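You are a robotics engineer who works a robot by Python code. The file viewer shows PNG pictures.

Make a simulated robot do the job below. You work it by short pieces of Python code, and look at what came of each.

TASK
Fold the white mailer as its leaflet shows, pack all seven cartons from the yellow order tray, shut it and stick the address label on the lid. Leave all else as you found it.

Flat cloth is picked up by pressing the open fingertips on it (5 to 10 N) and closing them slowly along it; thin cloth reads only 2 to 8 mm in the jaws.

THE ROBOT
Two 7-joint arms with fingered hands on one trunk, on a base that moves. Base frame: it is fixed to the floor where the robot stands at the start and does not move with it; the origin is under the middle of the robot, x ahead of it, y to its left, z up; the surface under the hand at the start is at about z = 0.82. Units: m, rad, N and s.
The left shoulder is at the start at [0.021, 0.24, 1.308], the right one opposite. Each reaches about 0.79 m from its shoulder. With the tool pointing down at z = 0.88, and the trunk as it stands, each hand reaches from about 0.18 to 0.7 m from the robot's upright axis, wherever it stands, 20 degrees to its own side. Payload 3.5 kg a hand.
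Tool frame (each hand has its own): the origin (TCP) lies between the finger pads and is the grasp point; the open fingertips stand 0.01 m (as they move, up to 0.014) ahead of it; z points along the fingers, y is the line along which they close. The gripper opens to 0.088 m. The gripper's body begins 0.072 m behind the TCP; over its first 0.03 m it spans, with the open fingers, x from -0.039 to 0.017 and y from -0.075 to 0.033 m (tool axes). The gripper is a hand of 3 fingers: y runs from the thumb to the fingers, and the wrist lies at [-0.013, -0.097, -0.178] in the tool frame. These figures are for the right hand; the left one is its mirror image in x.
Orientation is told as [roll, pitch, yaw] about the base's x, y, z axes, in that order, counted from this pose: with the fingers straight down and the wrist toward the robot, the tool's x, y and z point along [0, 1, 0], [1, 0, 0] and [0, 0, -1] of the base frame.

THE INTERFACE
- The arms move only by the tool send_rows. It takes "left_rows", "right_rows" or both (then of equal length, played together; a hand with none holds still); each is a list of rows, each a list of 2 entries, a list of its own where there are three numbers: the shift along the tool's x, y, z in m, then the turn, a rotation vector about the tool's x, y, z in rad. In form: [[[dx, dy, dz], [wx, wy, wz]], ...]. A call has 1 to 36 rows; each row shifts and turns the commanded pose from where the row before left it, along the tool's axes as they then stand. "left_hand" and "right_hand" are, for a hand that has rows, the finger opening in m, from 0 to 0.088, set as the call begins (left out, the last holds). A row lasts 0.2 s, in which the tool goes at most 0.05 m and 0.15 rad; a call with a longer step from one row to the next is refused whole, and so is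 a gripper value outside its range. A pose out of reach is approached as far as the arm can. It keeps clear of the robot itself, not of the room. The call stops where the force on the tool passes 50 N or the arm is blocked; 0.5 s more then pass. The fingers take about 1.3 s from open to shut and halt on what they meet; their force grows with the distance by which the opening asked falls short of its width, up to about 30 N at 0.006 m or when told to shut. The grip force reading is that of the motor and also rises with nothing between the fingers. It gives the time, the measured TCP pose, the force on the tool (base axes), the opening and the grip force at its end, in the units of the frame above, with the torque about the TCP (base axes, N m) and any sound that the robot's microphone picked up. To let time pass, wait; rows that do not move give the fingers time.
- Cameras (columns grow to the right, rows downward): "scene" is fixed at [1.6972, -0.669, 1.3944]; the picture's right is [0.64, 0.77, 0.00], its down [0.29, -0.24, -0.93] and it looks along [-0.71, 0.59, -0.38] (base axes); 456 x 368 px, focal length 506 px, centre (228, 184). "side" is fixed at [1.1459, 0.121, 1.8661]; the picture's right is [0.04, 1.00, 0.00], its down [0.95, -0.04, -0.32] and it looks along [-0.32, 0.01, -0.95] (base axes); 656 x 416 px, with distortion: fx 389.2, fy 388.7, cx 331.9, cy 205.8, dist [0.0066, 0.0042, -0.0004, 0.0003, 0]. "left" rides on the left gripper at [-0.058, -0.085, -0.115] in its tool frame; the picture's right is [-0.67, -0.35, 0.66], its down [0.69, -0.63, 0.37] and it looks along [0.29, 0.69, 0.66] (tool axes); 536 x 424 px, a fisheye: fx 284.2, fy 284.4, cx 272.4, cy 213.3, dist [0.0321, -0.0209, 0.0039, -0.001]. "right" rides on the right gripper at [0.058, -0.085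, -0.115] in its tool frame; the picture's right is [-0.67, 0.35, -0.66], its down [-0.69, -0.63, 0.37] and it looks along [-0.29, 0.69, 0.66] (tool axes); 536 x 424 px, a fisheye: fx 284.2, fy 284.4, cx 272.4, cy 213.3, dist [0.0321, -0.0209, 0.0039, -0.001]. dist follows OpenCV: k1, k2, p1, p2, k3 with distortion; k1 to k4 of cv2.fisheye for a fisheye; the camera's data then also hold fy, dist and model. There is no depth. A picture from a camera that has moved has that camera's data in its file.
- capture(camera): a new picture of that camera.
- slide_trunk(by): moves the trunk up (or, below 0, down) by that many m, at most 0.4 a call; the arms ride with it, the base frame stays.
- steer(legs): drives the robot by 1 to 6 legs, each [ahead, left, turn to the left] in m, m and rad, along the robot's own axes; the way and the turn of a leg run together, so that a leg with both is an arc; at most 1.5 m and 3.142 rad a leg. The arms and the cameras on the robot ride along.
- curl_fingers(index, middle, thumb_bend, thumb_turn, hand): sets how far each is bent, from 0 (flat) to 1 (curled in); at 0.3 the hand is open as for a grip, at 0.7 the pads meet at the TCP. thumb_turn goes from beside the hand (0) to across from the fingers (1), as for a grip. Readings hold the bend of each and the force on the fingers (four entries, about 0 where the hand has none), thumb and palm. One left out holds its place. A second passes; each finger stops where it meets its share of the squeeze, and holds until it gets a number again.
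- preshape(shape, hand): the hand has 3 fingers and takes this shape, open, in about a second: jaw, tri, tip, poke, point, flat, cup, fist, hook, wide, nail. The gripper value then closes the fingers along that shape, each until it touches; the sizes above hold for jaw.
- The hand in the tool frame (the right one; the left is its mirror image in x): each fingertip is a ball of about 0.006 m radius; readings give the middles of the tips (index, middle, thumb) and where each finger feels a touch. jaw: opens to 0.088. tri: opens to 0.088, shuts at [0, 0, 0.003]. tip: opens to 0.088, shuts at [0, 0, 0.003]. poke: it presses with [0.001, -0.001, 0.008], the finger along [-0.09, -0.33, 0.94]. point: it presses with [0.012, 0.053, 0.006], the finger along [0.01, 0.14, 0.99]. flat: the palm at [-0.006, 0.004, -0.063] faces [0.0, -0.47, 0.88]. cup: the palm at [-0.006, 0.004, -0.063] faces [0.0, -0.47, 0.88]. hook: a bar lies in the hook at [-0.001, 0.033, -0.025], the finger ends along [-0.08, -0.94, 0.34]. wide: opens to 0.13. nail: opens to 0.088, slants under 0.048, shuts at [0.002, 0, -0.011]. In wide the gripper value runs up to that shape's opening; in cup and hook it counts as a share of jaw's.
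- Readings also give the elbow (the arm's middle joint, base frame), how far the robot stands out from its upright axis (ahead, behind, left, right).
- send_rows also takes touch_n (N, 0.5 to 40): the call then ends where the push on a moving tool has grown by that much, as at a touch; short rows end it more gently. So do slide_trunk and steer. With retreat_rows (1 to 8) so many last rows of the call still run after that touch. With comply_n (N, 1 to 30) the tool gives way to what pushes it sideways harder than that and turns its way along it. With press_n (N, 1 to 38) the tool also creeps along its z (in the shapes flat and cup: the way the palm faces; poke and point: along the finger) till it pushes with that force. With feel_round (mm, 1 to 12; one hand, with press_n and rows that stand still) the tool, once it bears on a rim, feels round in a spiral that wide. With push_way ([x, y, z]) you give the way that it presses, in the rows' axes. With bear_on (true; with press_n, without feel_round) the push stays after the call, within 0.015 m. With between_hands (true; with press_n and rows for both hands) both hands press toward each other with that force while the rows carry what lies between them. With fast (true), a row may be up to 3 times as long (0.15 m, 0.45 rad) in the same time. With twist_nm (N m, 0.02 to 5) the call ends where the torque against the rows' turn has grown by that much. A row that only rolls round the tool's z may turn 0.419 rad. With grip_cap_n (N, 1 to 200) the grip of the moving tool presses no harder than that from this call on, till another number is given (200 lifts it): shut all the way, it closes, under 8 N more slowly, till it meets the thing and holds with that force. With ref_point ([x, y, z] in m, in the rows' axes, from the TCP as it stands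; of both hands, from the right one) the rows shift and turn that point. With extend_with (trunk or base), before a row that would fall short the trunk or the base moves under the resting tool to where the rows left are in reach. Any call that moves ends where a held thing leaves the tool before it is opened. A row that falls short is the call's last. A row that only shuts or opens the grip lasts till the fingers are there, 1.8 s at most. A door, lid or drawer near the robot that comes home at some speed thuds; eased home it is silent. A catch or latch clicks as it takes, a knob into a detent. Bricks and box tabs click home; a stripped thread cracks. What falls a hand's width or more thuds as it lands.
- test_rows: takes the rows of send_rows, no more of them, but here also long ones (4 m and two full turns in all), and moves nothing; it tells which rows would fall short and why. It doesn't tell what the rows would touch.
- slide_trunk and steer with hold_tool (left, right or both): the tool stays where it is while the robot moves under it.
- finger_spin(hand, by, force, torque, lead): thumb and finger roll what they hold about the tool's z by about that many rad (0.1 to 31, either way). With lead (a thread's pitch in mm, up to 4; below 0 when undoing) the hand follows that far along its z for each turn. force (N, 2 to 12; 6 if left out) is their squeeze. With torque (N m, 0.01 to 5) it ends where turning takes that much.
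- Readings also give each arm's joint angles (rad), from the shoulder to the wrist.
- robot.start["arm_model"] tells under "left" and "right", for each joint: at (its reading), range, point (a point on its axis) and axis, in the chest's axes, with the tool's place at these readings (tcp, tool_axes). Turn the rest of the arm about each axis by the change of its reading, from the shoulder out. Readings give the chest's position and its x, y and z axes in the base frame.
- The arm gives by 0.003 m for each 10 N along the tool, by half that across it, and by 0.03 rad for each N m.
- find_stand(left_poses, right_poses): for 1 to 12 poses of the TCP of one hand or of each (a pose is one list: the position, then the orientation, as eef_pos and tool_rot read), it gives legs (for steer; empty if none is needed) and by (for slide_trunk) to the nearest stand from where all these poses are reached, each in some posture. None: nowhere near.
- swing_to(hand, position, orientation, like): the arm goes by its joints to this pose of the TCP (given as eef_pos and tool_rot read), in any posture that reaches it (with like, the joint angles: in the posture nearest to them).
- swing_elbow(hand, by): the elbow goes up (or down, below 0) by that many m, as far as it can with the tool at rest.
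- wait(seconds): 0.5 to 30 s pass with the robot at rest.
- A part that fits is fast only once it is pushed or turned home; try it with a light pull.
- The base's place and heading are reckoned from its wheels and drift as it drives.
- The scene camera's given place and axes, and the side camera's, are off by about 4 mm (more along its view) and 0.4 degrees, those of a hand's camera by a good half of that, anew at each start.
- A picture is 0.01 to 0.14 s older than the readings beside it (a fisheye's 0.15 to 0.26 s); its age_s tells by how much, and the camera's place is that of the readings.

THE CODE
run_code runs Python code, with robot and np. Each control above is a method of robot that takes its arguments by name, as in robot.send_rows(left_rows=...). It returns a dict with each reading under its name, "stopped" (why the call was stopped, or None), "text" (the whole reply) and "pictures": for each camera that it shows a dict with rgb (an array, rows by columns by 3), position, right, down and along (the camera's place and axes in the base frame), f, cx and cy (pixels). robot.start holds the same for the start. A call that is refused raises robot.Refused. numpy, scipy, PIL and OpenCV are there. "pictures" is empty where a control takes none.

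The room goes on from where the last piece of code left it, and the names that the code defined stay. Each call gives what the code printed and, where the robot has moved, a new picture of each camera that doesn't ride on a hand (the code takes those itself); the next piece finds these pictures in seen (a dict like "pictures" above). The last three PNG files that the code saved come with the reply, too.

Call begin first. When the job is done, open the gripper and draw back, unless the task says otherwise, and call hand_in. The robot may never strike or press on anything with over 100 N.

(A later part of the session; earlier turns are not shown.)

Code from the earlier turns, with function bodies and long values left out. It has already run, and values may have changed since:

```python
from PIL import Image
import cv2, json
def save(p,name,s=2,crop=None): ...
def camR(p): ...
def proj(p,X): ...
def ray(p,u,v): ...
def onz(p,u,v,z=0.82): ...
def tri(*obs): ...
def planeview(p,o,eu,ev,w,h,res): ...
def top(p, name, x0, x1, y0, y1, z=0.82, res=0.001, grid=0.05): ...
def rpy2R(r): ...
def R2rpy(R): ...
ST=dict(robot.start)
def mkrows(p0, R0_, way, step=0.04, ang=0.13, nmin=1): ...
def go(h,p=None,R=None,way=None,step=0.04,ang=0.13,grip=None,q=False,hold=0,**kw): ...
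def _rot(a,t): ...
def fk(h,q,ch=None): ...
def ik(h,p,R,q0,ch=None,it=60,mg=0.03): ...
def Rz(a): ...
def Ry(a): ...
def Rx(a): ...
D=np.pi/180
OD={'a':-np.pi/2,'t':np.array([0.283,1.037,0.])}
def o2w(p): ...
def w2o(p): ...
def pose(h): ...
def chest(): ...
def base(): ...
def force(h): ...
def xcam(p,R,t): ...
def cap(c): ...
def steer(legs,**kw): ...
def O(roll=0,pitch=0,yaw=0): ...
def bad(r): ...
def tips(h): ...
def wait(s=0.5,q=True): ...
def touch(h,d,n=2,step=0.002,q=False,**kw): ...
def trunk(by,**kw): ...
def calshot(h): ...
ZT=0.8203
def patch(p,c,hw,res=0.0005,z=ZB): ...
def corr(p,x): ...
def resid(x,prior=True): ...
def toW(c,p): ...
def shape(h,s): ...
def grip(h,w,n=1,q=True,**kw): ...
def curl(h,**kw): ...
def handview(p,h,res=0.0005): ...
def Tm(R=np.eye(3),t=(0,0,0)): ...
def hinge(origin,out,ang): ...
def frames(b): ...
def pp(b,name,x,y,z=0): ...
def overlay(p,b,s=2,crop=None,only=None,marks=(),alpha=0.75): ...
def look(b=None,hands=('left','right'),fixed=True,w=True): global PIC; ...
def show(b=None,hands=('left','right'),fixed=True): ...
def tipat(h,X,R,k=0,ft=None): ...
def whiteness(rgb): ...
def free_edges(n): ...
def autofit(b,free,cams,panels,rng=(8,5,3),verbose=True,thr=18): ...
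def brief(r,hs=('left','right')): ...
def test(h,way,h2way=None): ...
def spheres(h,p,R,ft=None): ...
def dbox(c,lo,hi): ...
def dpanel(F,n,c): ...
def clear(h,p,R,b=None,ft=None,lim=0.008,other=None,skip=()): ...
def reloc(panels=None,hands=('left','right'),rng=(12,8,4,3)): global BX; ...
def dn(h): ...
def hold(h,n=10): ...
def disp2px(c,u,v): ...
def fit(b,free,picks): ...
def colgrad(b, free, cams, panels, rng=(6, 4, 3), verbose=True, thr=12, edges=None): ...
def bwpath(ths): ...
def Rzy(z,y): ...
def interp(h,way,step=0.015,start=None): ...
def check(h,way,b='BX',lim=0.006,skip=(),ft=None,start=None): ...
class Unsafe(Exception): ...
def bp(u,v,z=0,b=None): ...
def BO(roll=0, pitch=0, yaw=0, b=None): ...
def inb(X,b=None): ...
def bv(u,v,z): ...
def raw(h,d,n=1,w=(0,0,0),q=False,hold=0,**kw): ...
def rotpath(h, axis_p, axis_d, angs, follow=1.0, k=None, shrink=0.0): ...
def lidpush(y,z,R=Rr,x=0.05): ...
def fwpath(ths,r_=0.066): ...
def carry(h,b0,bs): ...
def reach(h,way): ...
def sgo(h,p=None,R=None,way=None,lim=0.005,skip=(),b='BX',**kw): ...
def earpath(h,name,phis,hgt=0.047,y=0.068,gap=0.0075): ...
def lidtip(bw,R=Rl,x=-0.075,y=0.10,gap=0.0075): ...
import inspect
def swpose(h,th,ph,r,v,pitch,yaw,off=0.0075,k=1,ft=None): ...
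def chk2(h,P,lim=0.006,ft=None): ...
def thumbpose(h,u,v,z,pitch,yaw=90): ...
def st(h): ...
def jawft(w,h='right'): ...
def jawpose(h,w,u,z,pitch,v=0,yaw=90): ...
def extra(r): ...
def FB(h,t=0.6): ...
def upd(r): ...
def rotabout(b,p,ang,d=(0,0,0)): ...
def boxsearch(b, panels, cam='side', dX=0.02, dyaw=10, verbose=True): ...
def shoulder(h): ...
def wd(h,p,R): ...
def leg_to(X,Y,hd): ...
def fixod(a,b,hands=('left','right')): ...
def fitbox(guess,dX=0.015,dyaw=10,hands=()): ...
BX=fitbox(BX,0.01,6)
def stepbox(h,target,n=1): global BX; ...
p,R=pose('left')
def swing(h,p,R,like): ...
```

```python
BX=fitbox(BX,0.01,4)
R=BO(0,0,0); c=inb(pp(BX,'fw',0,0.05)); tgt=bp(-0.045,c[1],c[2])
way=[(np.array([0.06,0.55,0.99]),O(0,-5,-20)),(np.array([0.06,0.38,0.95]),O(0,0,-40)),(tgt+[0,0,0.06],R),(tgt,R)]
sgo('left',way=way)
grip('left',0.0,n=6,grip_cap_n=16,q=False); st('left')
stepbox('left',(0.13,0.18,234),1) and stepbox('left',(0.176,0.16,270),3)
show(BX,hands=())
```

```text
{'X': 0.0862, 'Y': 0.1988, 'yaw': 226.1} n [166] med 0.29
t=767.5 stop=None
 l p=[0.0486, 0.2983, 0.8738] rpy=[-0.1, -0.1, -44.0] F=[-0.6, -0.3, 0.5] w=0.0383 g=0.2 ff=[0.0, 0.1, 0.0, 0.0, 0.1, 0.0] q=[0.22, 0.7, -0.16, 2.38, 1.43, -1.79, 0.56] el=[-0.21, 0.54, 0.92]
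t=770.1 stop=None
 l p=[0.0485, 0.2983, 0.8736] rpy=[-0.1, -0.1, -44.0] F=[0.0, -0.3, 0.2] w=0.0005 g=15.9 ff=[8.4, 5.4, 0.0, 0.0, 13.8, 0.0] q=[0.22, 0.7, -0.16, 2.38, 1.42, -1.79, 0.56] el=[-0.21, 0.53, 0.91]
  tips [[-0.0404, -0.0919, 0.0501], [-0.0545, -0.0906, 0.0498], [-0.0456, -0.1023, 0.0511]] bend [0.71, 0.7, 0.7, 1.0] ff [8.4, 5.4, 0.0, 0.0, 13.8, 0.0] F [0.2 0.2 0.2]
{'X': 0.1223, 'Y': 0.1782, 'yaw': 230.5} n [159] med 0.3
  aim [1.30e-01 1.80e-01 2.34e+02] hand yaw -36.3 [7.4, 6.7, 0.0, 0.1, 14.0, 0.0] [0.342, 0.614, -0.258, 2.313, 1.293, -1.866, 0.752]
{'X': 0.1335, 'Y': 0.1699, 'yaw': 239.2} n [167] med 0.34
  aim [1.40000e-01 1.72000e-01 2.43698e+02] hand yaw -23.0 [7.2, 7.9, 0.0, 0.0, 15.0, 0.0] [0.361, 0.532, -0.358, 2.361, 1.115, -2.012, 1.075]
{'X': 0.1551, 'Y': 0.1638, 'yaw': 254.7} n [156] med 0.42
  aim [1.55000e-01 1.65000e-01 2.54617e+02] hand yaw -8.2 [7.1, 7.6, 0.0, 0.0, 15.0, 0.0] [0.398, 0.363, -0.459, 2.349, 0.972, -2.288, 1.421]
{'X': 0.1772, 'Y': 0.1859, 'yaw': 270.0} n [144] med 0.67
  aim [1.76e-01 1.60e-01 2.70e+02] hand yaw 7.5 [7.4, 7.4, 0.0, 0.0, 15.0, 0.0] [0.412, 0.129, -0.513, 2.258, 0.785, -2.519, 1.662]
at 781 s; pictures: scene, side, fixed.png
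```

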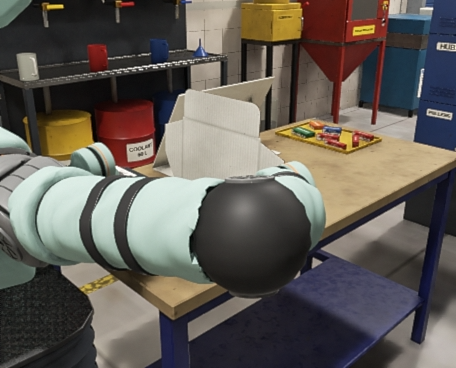

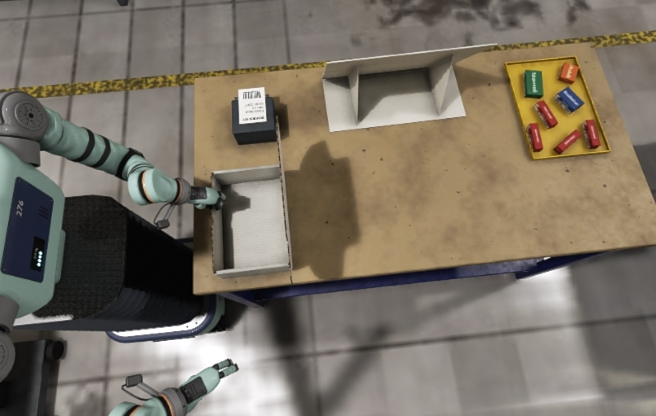

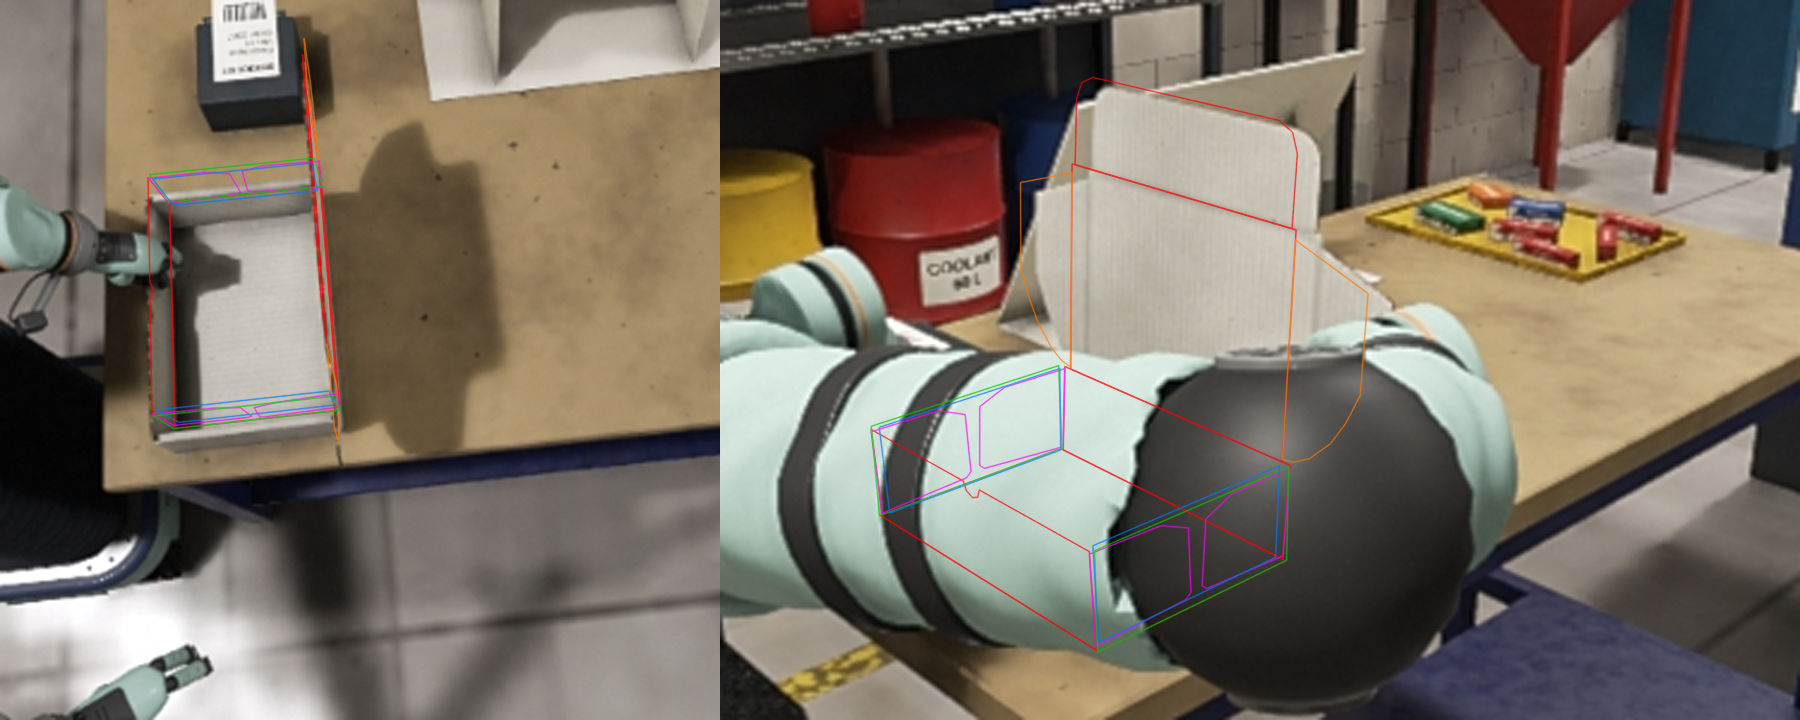

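```python
grip('left',0.04,n=6); wait(0.5)
p,R=pose('left'); go('left',p+[0,0,0.06],R,step=0.02,q=True)
BX.update(X=0.177,Y=0.16,yaw=270)
sgo('left',way=[(np.array([0.10,0.30,0.96]),O(0,-5,-15))])
r=upd(robot.swing_elbow(hand='right',by=-0.25)); brief(r,('right',))
sgo('right',way=[(np.array([0.10,-0.06,0.96]),O(0,-5,20))])
look(None)
BP=['fw','lid','tuck','wL','wR','sL','sR']
b=colgrad(BX,['X','Y','yaw','fw','bw','lid'],['side','scene','left','right'],BP,rng=(5,3,2))
BX=b; show(BX)
```

```text
t=786.6 stop=None
 l p=[0.0983, 0.2994, 0.9616] rpy=[0.2, -5.2, -15.2] F=[0.3, -0.7, 0.4] w=0.0380 g=0.1 ff=[0.0, 0.0, 0.1, 0.0, 0.0, 0.1] q=[0.49, 0.34, -0.01, 2.44, 1.46, -2.56, 1.28] el=[-0.13, 0.43, 0.89]
t=788.2 stop=None
 r p=[0.119, -0.2016, 0.9696] rpy=[0.4, -10.1, 24.5] F=[0.2, -0.2, -0.2] w=0.0304 g=0.1 ff=[0.0, 0.1, 0.0, 0.0, 0.1, 0.1] q=[0.26, 0.87, 0.25, 2.24, 1.59, -1.72, 0.61] el=[-0.2, -0.36, 0.96]
t=790.3 stop=None
 r p=[0.0999, -0.061, 0.96] rpy=[-0.3, -5.0, 20.2] F=[0.5, 0.5, -0.2] w=0.0304 g=0.1 ff=[0.0, 0.0, 0.0, 0.0, 0.1, 0.0] q=[0.61, 0.8, -0.32, 2.42, 1.39, -2.04, 1.34] el=[-0.11, -0.32, 0.97]
{'X': 0.1758, 'Y': 0.1611, 'yaw': 270.9, 'fw': 88.6, 'bw': 86.5, 'lid': -1.3} n [161, 109, 76, 70] med 0.44
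at 791 s; pictures: scene, side, fixed.png, left.png, right.png
```

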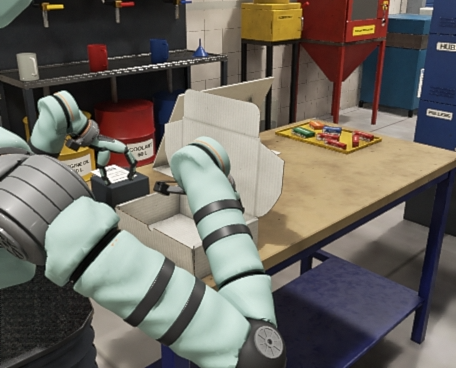

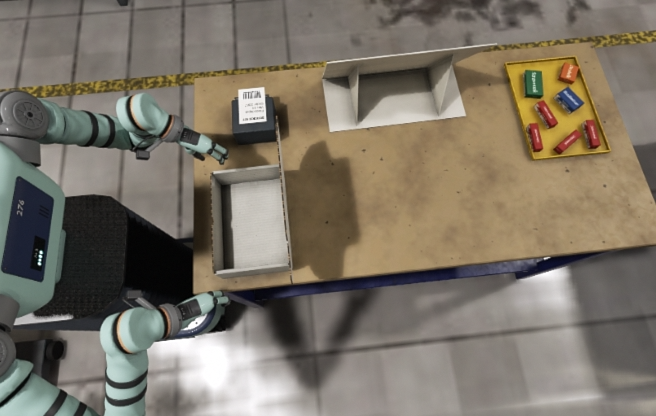

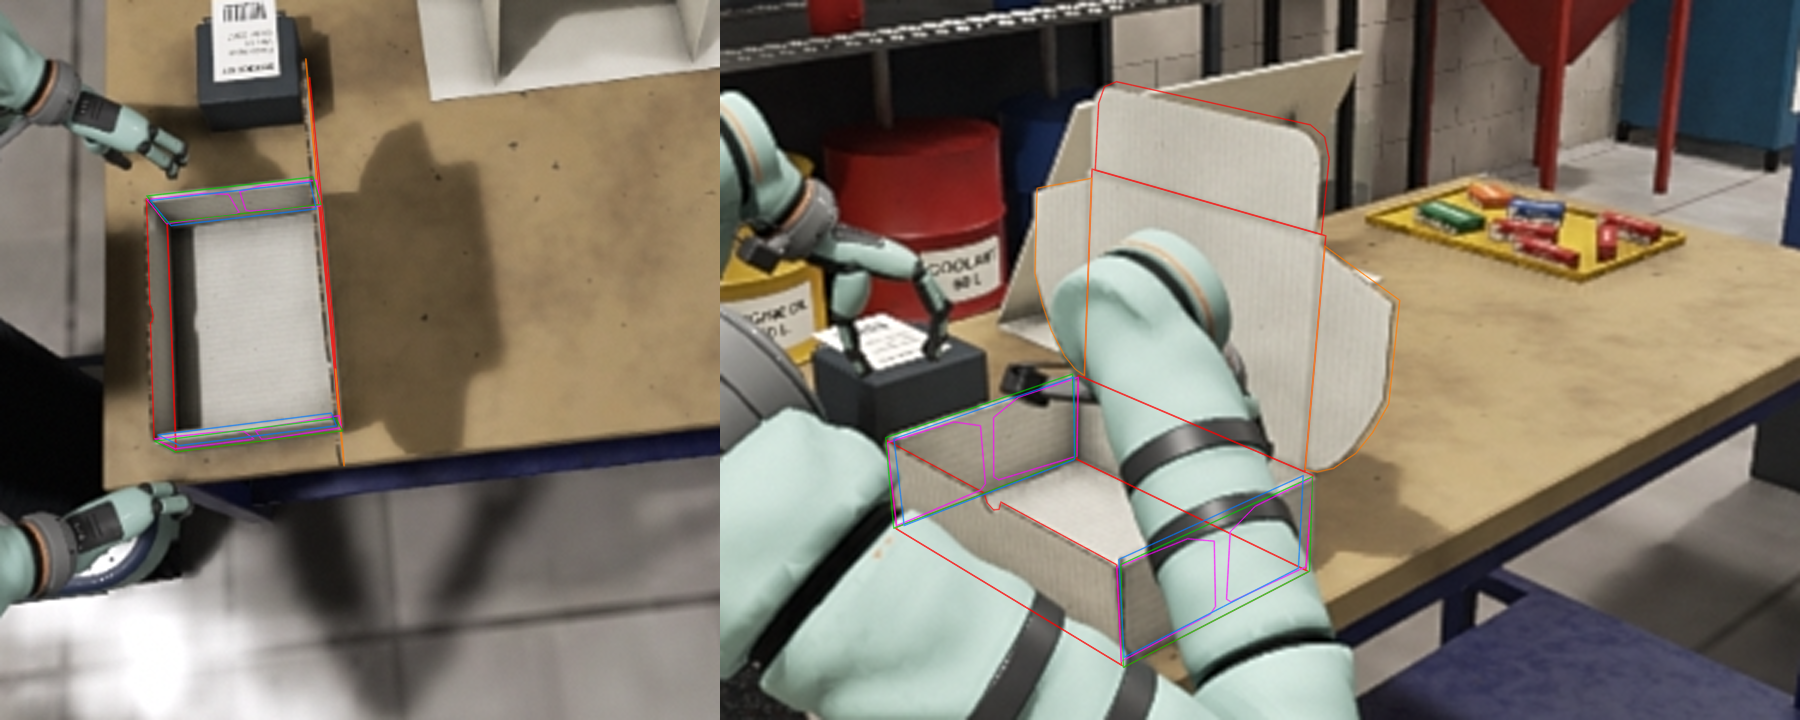

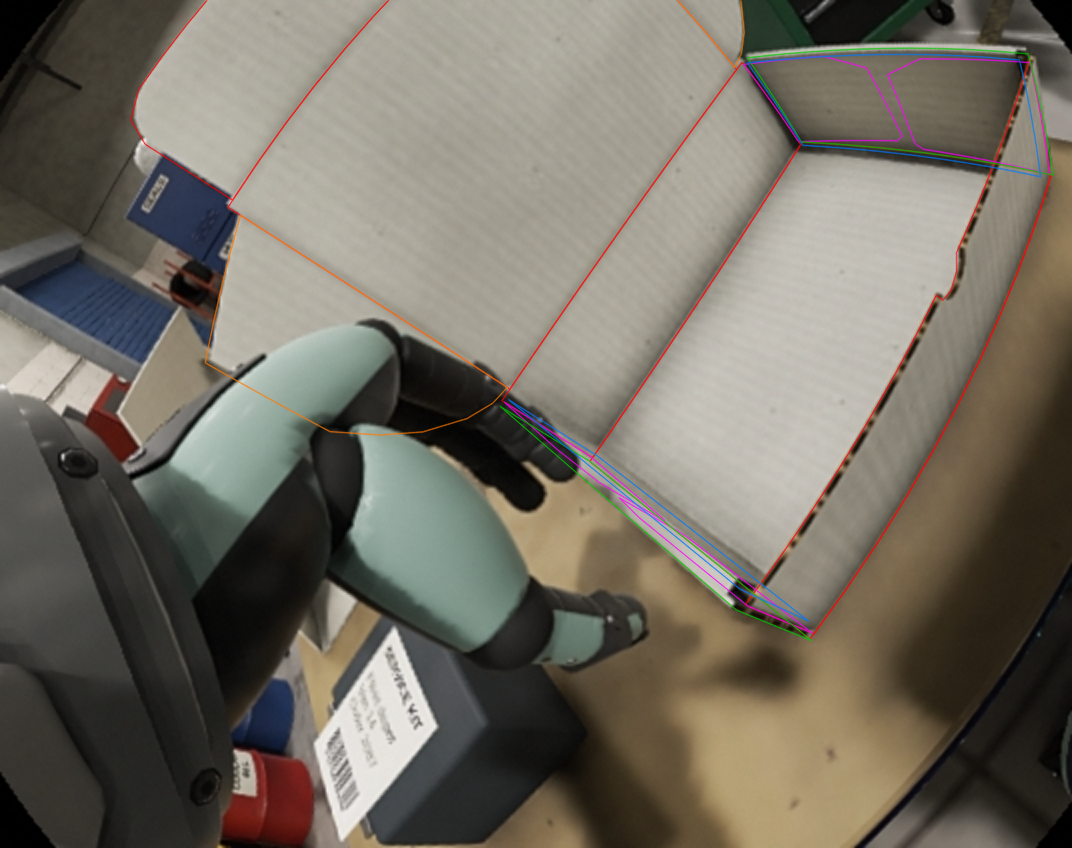

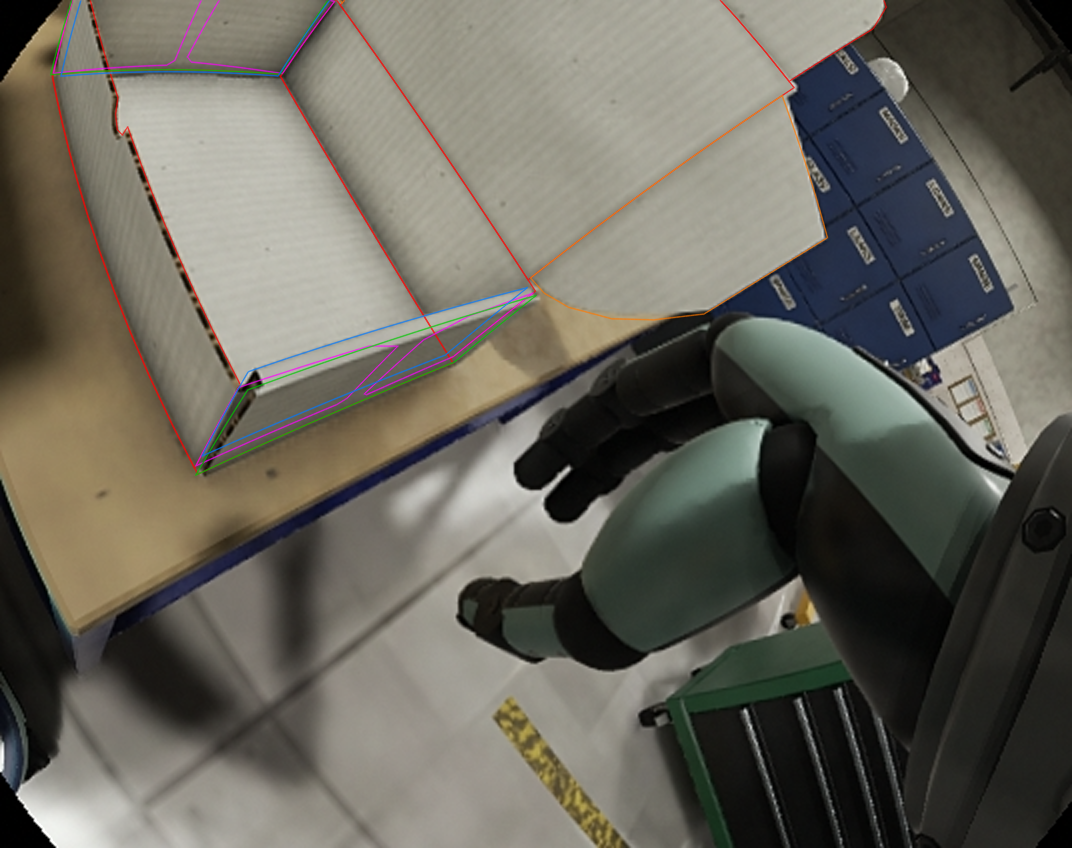

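```python
top(PIC['side'],'a.png',0.93,1.35,0.22,0.72,z=ZT+0.03,res=0.0005)
print('floor seen up to',[np.round(onz(PIC['side'],u,2,0.0),2) for u in(20,330,640)])
trunk(0.12)
```

```text
floor seen up to [array([-1.3 ,  1.96,  0.  ]), array([0.56, 1.77, 0.  ]), array([2.43, 1.55, 0.  ])]
t=792.9 stop=None
 l p=[0.0996, 0.3023, 1.0799] rpy=[-0.2, -5.3, -14.7] F=[0.3, 0.6, -0.2] w=0.0380 g=0.0 ff=[0.0, 0.1, 0.0, 0.0, 0.0, 0.0] q=[0.6, 1.0, -0.48, 2.32, 1.3, -1.75, 1.36] el=[-0.14, 0.58, 1.15]
 r p=[0.1006, -0.0612, 1.0786] rpy=[-0.3, -4.9, 20.1] F=[0.2, 0.0, -0.1] w=0.0304 g=0.0 ff=[0.1, 0.0, 0.1, 0.0, 0.1, 0.0] q=[0.77, 1.08, -0.69, 2.3, 1.28, -1.58, 1.35] el=[-0.12, -0.36, 1.19]
chest [-0.345  0.109  1.272] [ 0.999 -0.003 -0.034] [-0.347, 0.107] [0.48, 0.25, 0.543, 0.543] elbows [-0.14285537  0.57854821  1.1508    ] [-0.12214764 -0.36207033  1.1906    ]
at 793 s; pictures: scene, side, a.png
```

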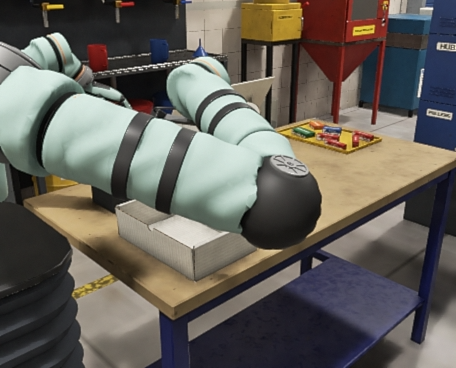

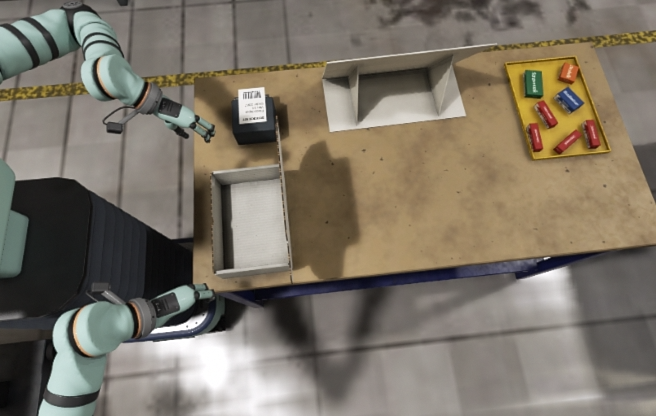

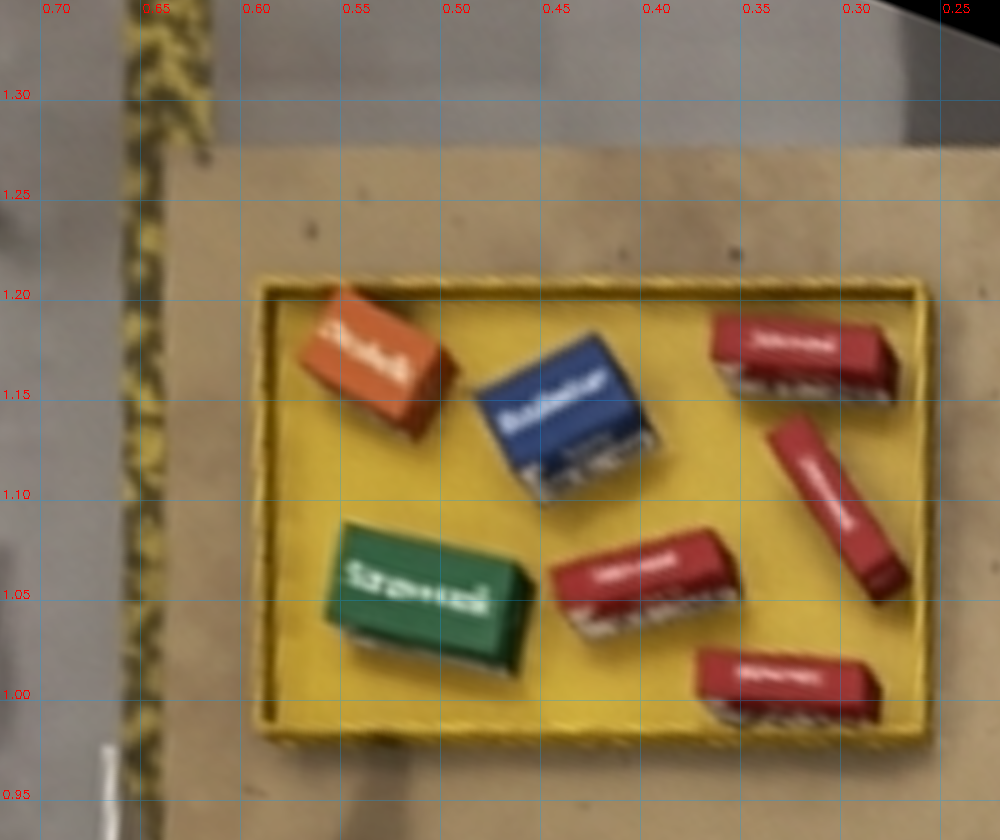

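```python
S=PIC['scene']
for n,q in [('cab base l',(405,222)),('cab base r',(455,250)),('red legs',(375,122)),('blue mach',(420,118)),('barrel',(120,190))]: print(n,np.round(onz(S,*q,0.0),2))
top(PIC['side'],'a.png',-1.3,2.7,-1.0,2.0,z=0.0,res=0.004,grid=0.5)
save(S,'b.png',3,(300,40,456,330))
```

```text
cab base l [2.26 0.6  0.  ]
cab base r [2.14 0.24 0.  ]
red legs [4.19 1.98 0.  ]
blue mach [4.69 1.73 0.  ]
barrel [1.26 2.23 0.  ]
at 793 s; pictures: a.png, b.png
```

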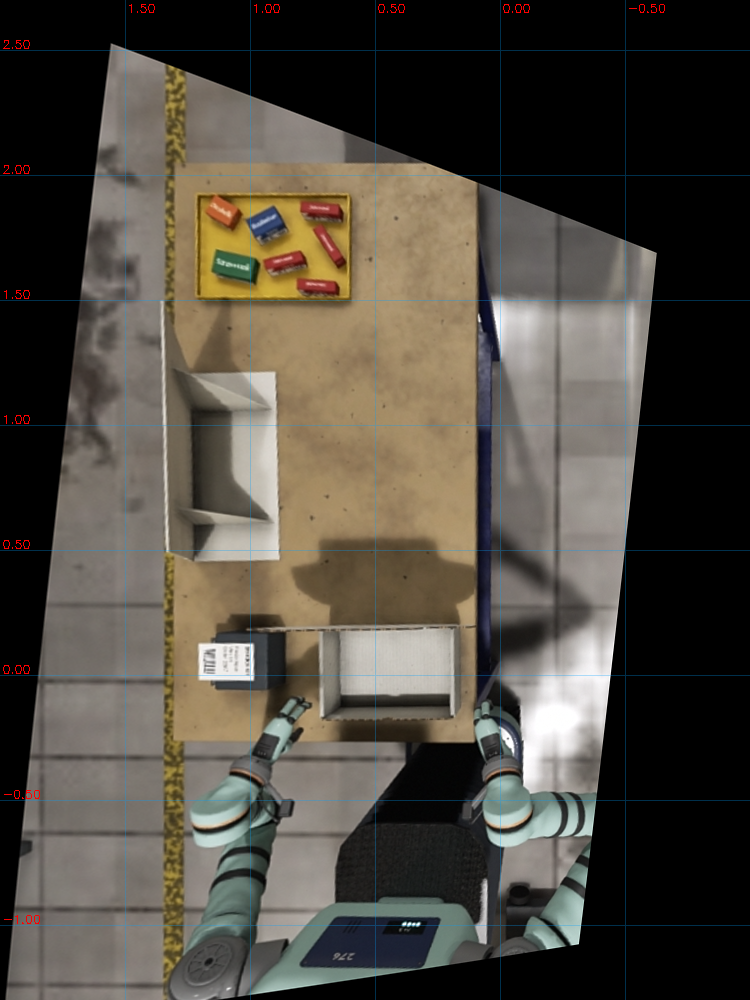

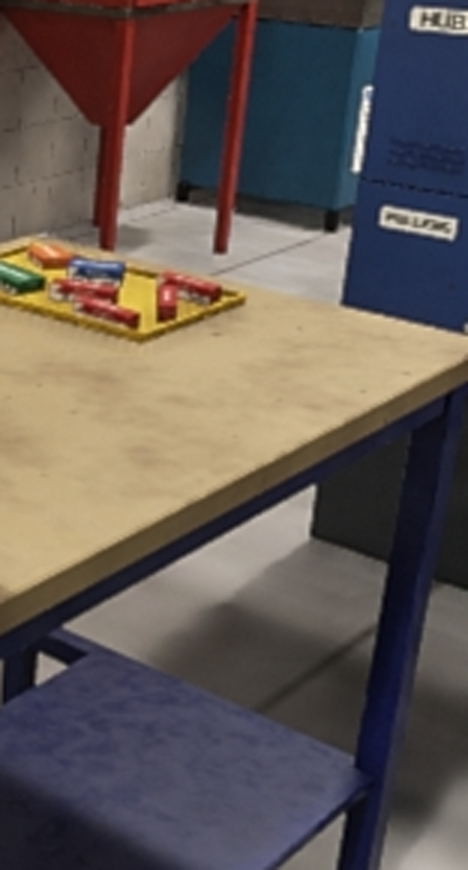

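```python
def drive(pts,**kw):
    # pts: list of (X,Y,heading deg); straight legs, turns apart
    for X,Y,hd in pts:
        l=leg_to(X,Y,hd); legs=[]
        n=int(np.ceil(np.hypot(l[0],l[1])/1.4))
        if np.hypot(l[0],l[1])>0.004: legs+=[[l[0]/n,l[1]/n,0]]*n
        if abs(l[2])>0.01: legs+=[[0,0,l[2]]]
        if not legs: continue
        r=upd(robot.steer(legs=legs,**kw))
        print('t=%.0f'%r['time_s'],'base',np.round(base()[:2],3),round(base()[2]/D,1),r['stopped'],extra(r))
        if r['stopped']: raise Unsafe('drive stopped')
import time; t0=time.time()
drive([(-0.43,0.108,0),(-0.43,1.2,0),(0.6,1.2,0)])
print(time.time()-t0)
look(None)
```

```text
t=795 base [-0.434  0.109] -0.1 None []
t=800 base [-0.426  1.211] -0.6 None []
t=806 base [0.588 1.186] -1.6 None []
9.334358930587769
at 807 s; pictures: scene, side, fixed.png, left.png, right.png
```

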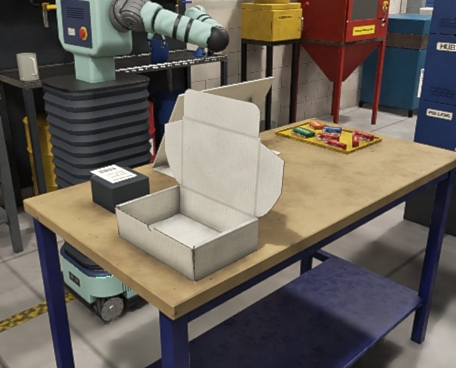

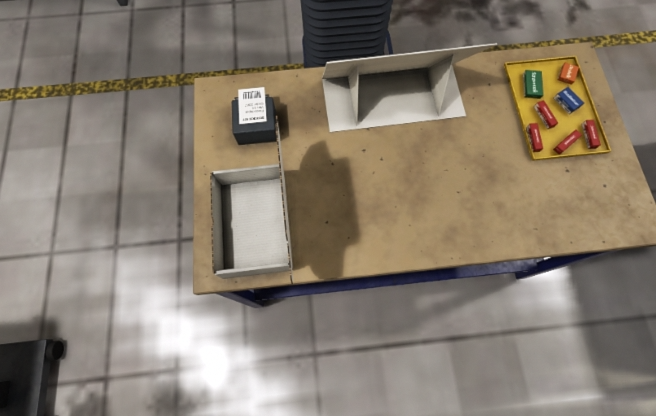

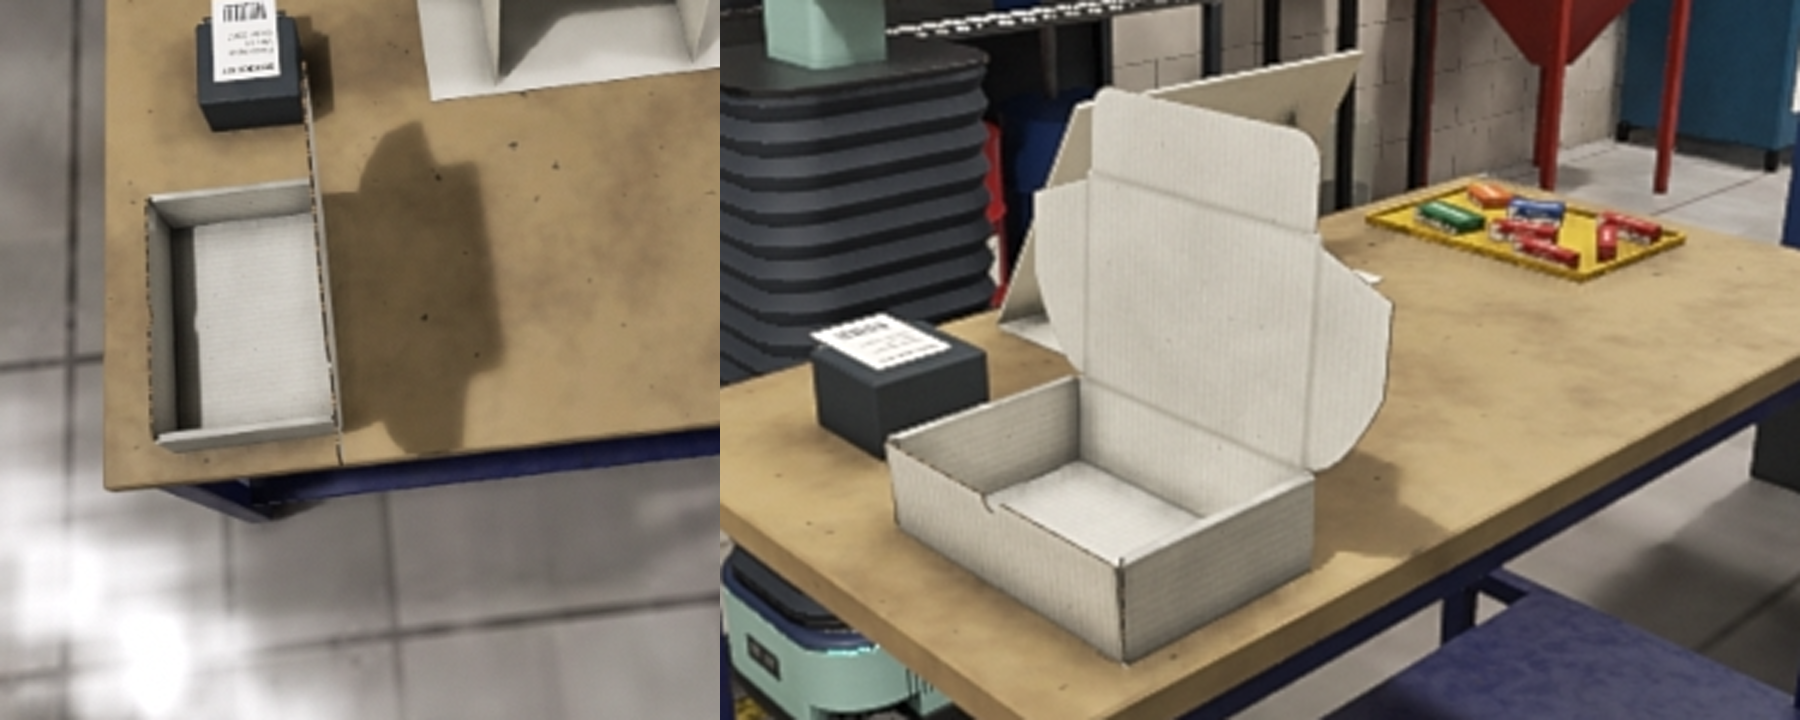

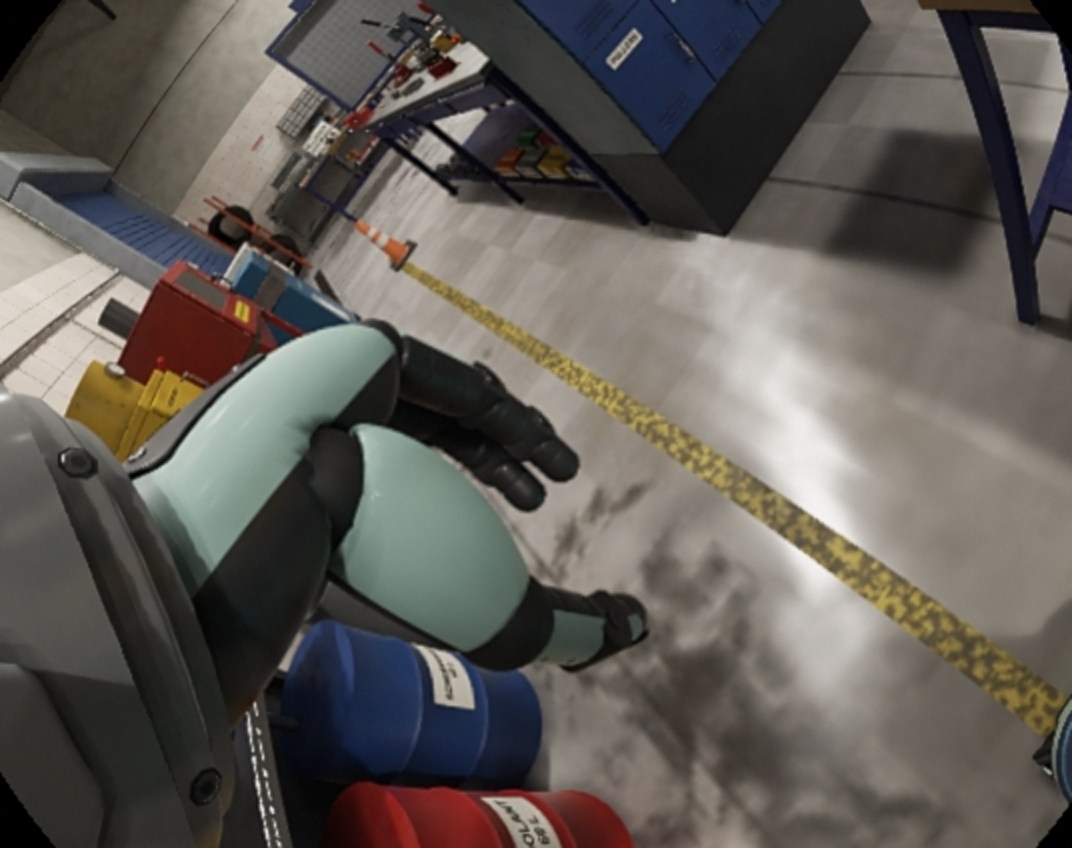

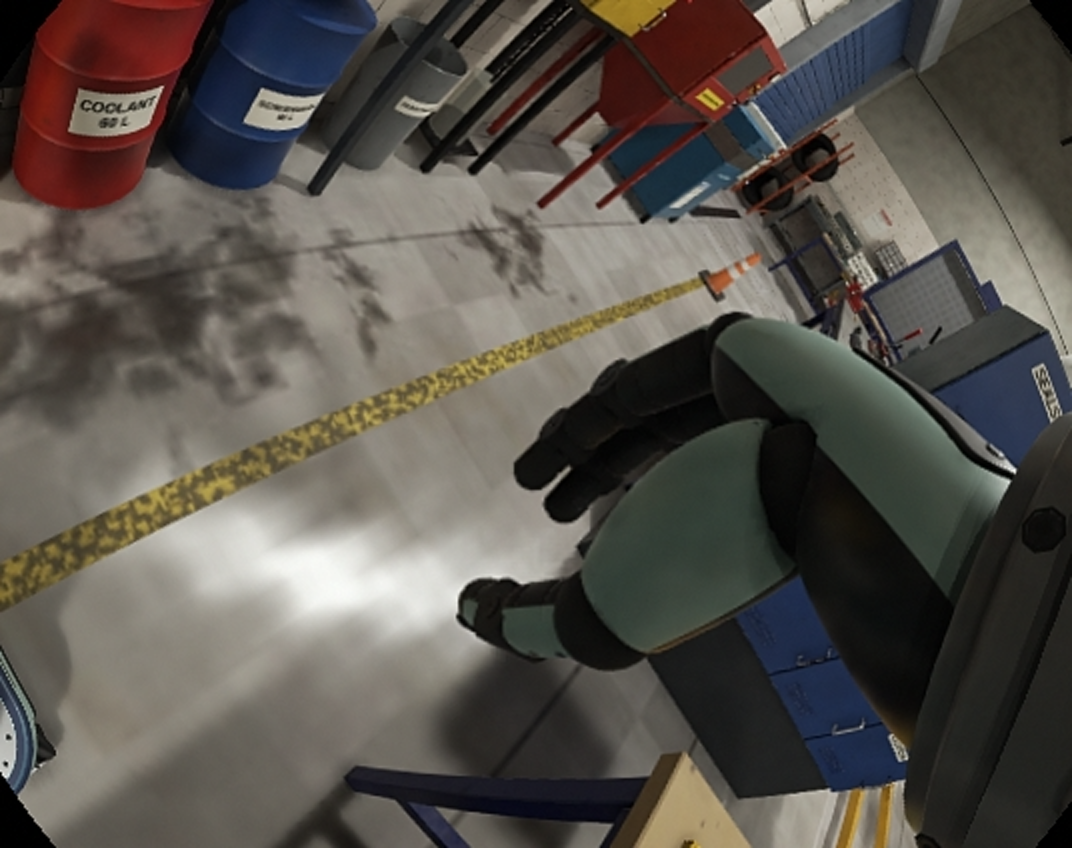

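```python
for n,c,q in [('cab near','left',(725/2,235/2)),('cab far','left',(872/2,20/2)),('leg','left',(1028/2,322/2)),('leg r','right',(350/2,780/2)),('cabfar r','right',(738/2,797/2))]: print(n,np.round(onz(PIC[c],*q,0.0),3))
print('table corner',np.round(onz(PIC['right'],682/2,752/2,ZT),3))
SIDE0=PIC['side']; SCENE0=PIC['scene']
drive([(1.62,1.22,0),(1.62,1.22,-110)])
look(None,fixed=False)
```

```text
cab near [2.271 0.584 0.   ]
cab far [ 2.227 -0.659  0.   ]
leg [1.25  0.605 0.   ]
leg r [1.247 0.596 0.   ]
cabfar r [ 2.241 -0.655  0.   ]
table corner [1.284 0.644 0.82 ]
t=813 base [1.633 1.233] 0.3 None []
t=818 base [1.616 1.218] -108.1 None []
at 819 s; pictures: scene, side, left.png, right.png
```

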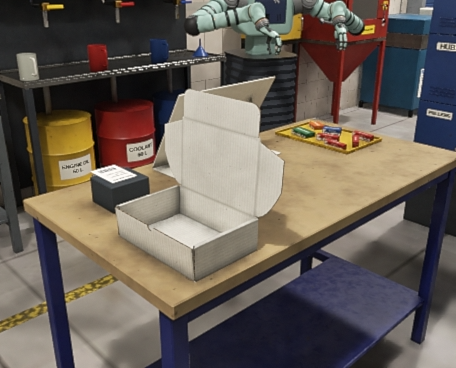

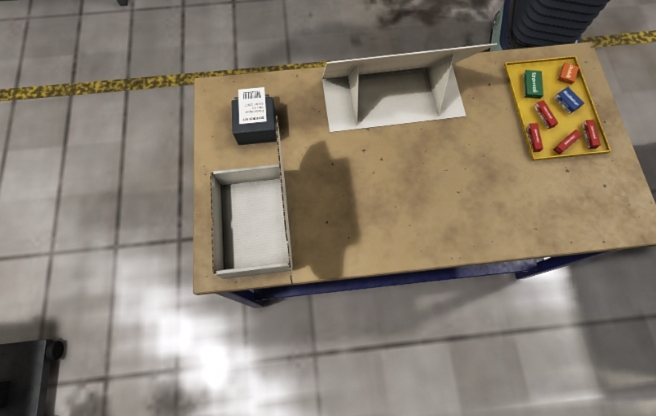

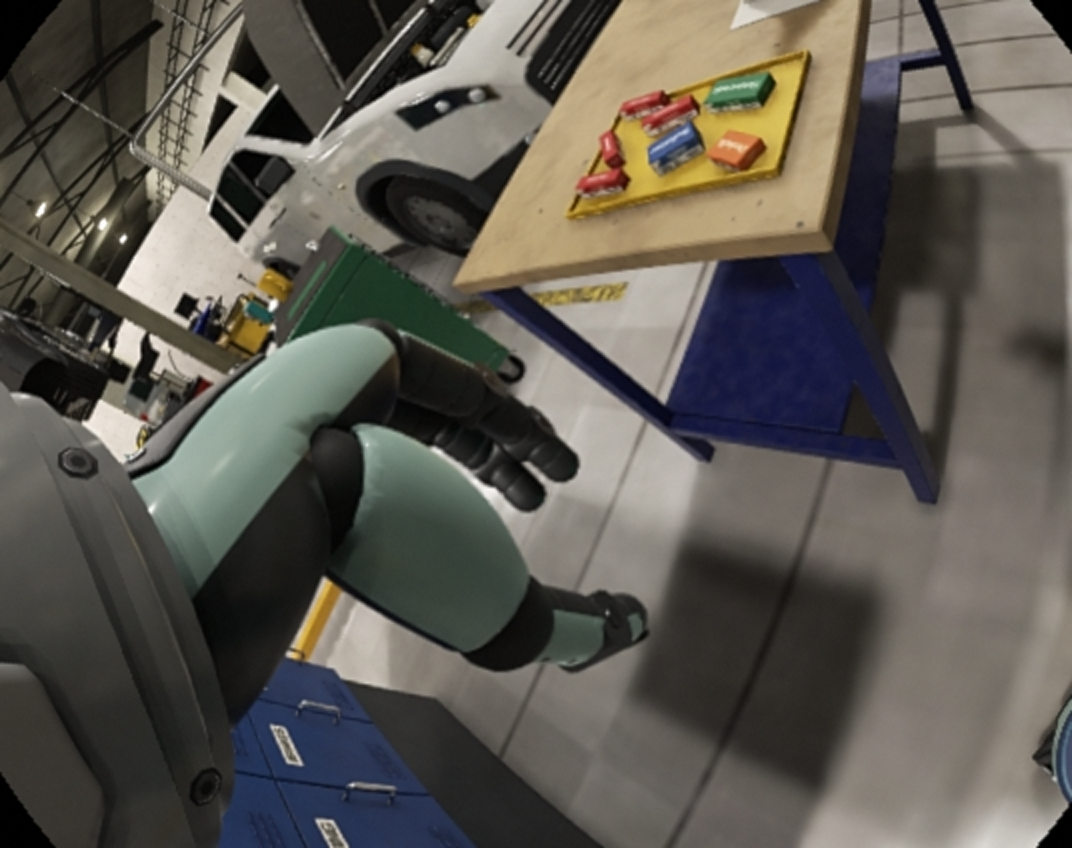

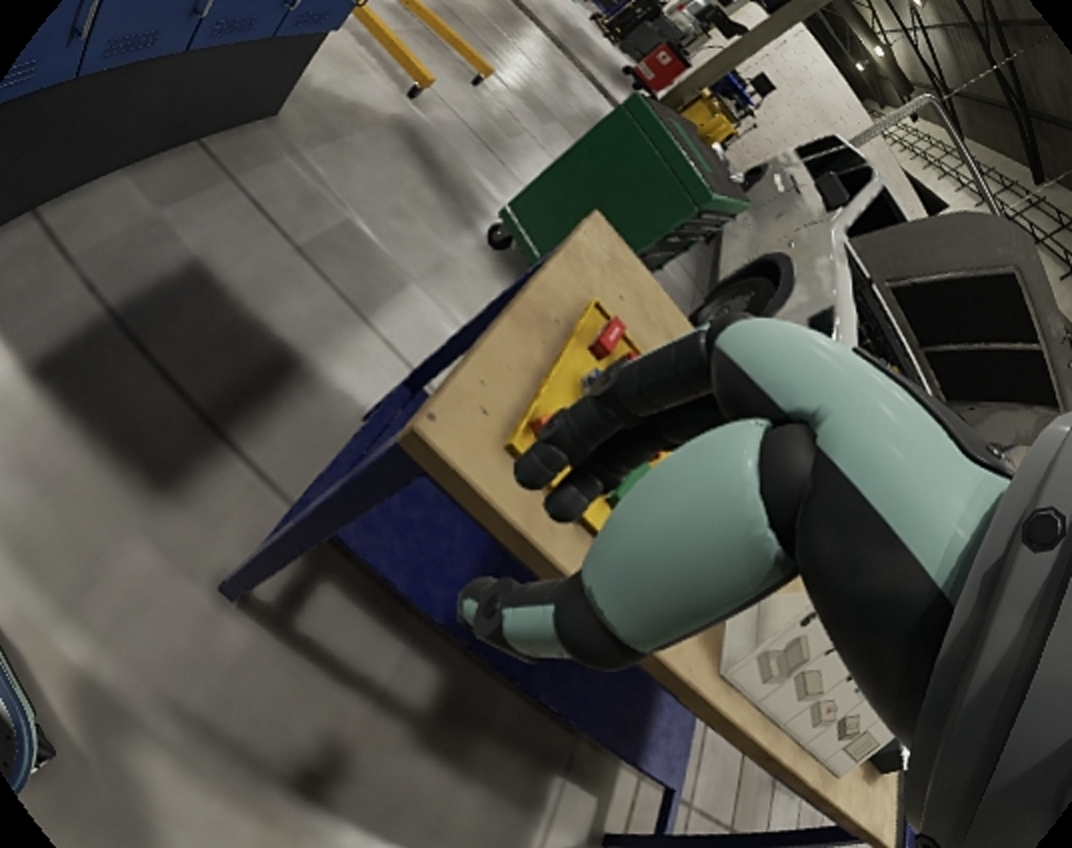

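```python
def ymask(p):
    hsv=cv2.cvtColor(p['rgb'],cv2.COLOR_RGB2HSV); return ((hsv[...,0]>=18)&(hsv[...,0]<=32)&(hsv[...,1]>150)&(hsv[...,2]>50)).astype(np.uint8)
TR=dict(X=1.108,Y=0.432,yaw=0.0,a=0.232,b=0.342,h=0.015)
def traypts(t,n=8):
    P=[]
    for z in(0,t['h']):
        c=[np.array([sx*t['a']/2,sy*t['b']/2,z]) for sx,sy in[(-1,-1),(1,-1),(1,1),(-1,1)]]
        for i in range(4):
            for f in np.arange(n)/n: P.append(c[i]+(c[(i+1)%4]-c[i])*f)
    return np.array(P)@Rz(t['yaw']*D).T+[t['X'],t['Y'],ZT]
def traycont(p,t,R=0.16):
    m=ymask(p); ys,xs=np.nonzero(m)
    X=np.array([onz(p,x,y,ZT+0.008) for x,y in zip(xs[::1],ys[::1])]) if len(xs) else np.zeros((0,3))
    ok=(np.abs(X[:,0]-t['X'])<t['a']/2+R)&(np.abs(X[:,1]-t['Y'])<t['b']/2+R)
    m2=np.zeros_like(m); m2[ys[ok],xs[ok]]=1
    m3=cv2.morphologyEx(m2,cv2.MORPH_CLOSE,np.ones((5,5),np.uint8)); n,lab,stt,_=cv2.connectedComponentsWithStats(m3)
    k=1+stt[1:,4].argmax(); m3=((lab==k)&(m2>0)).astype(np.uint8)
    ys,xs=np.nonzero(m3); return m3,np.array([onz(p,x,y,ZT+0.008) for x,y in zip(xs[::3],ys[::3])])
for c,p in [('side',SIDE0),('scene',SCENE0),('left',PIC['left'])]:
    m,X=traycont(p,TR); (cx,cy),(w,h),an=cv2.minAreaRect((X[:,:2]*1000).astype(np.float32)); print(c,m.sum(),round(cx),round(cy),round(w),round(h),round(an,1))
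Image.fromarray(np.hstack([PIC['left']['rgb'],m[...,None]*np.array([255,255,255],np.uint8)])).save('a.png')
```

```text
side 4594 1108 434 344 238 89.7
scene 719 1102 434 258 351 0.7
left 2594 1138 400 247 347 1.1
at 819 s; pictures: a.png
```

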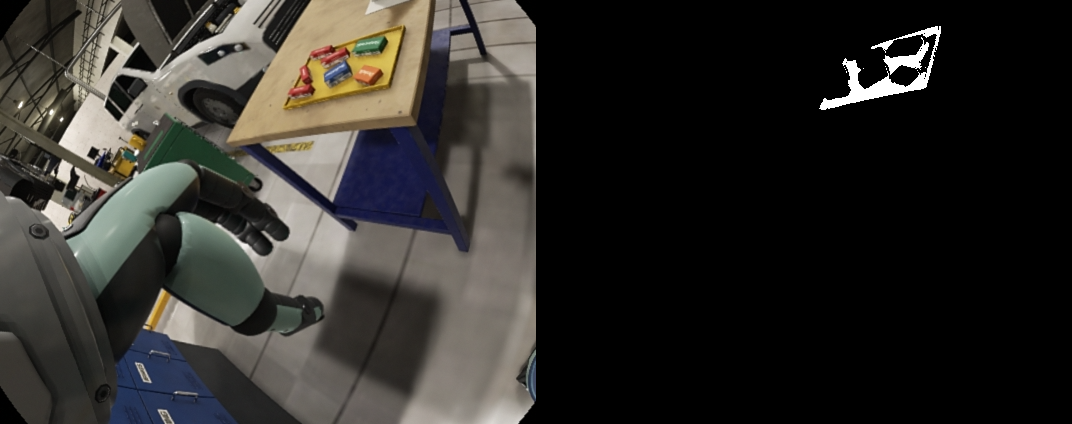

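```python
TR.update(X=1.108,Y=0.434,yaw=-0.3)
def trayloc(cams=('left',),apply=True):
    Xs=[]
    for c in cams:
        m,X=traycont(PIC[c],TR); Xs.append(X)
    X=np.vstack(Xs); (cx,cy),(w,h),an=cv2.minAreaRect((X[:,:2]*1000).astype(np.float32))
    if w>h: w,h=h,w; an-=90
    an=(an+90)%180-90
    print('tray seen',round(cx),round(cy),round(w),round(h),round(an,1))
    if not(225<w<265 and 330<h<365 and abs(an)<12): raise Unsafe('tray fit doubtful')
    if apply: fixod(TR,dict(X=cx/1000,Y=cy/1000,yaw=an))
trayloc()
drive([(1.68,1.2,-180)]); drive([(1.68,1.2,180),(1.68,0.43,180)])
look(None,fixed=False)
```

```text
tray seen 1138 400 247 347 1.1
base [ 1.6069  1.2405 -1.9106]
t=823 base [1.683 1.203] -179.1 None []
t=824 base [1.681 1.202] -180.3 None []
t=828 base [1.681 0.437] -180.5 None []
at 829 s; pictures: scene, side, left.png, right.png
```

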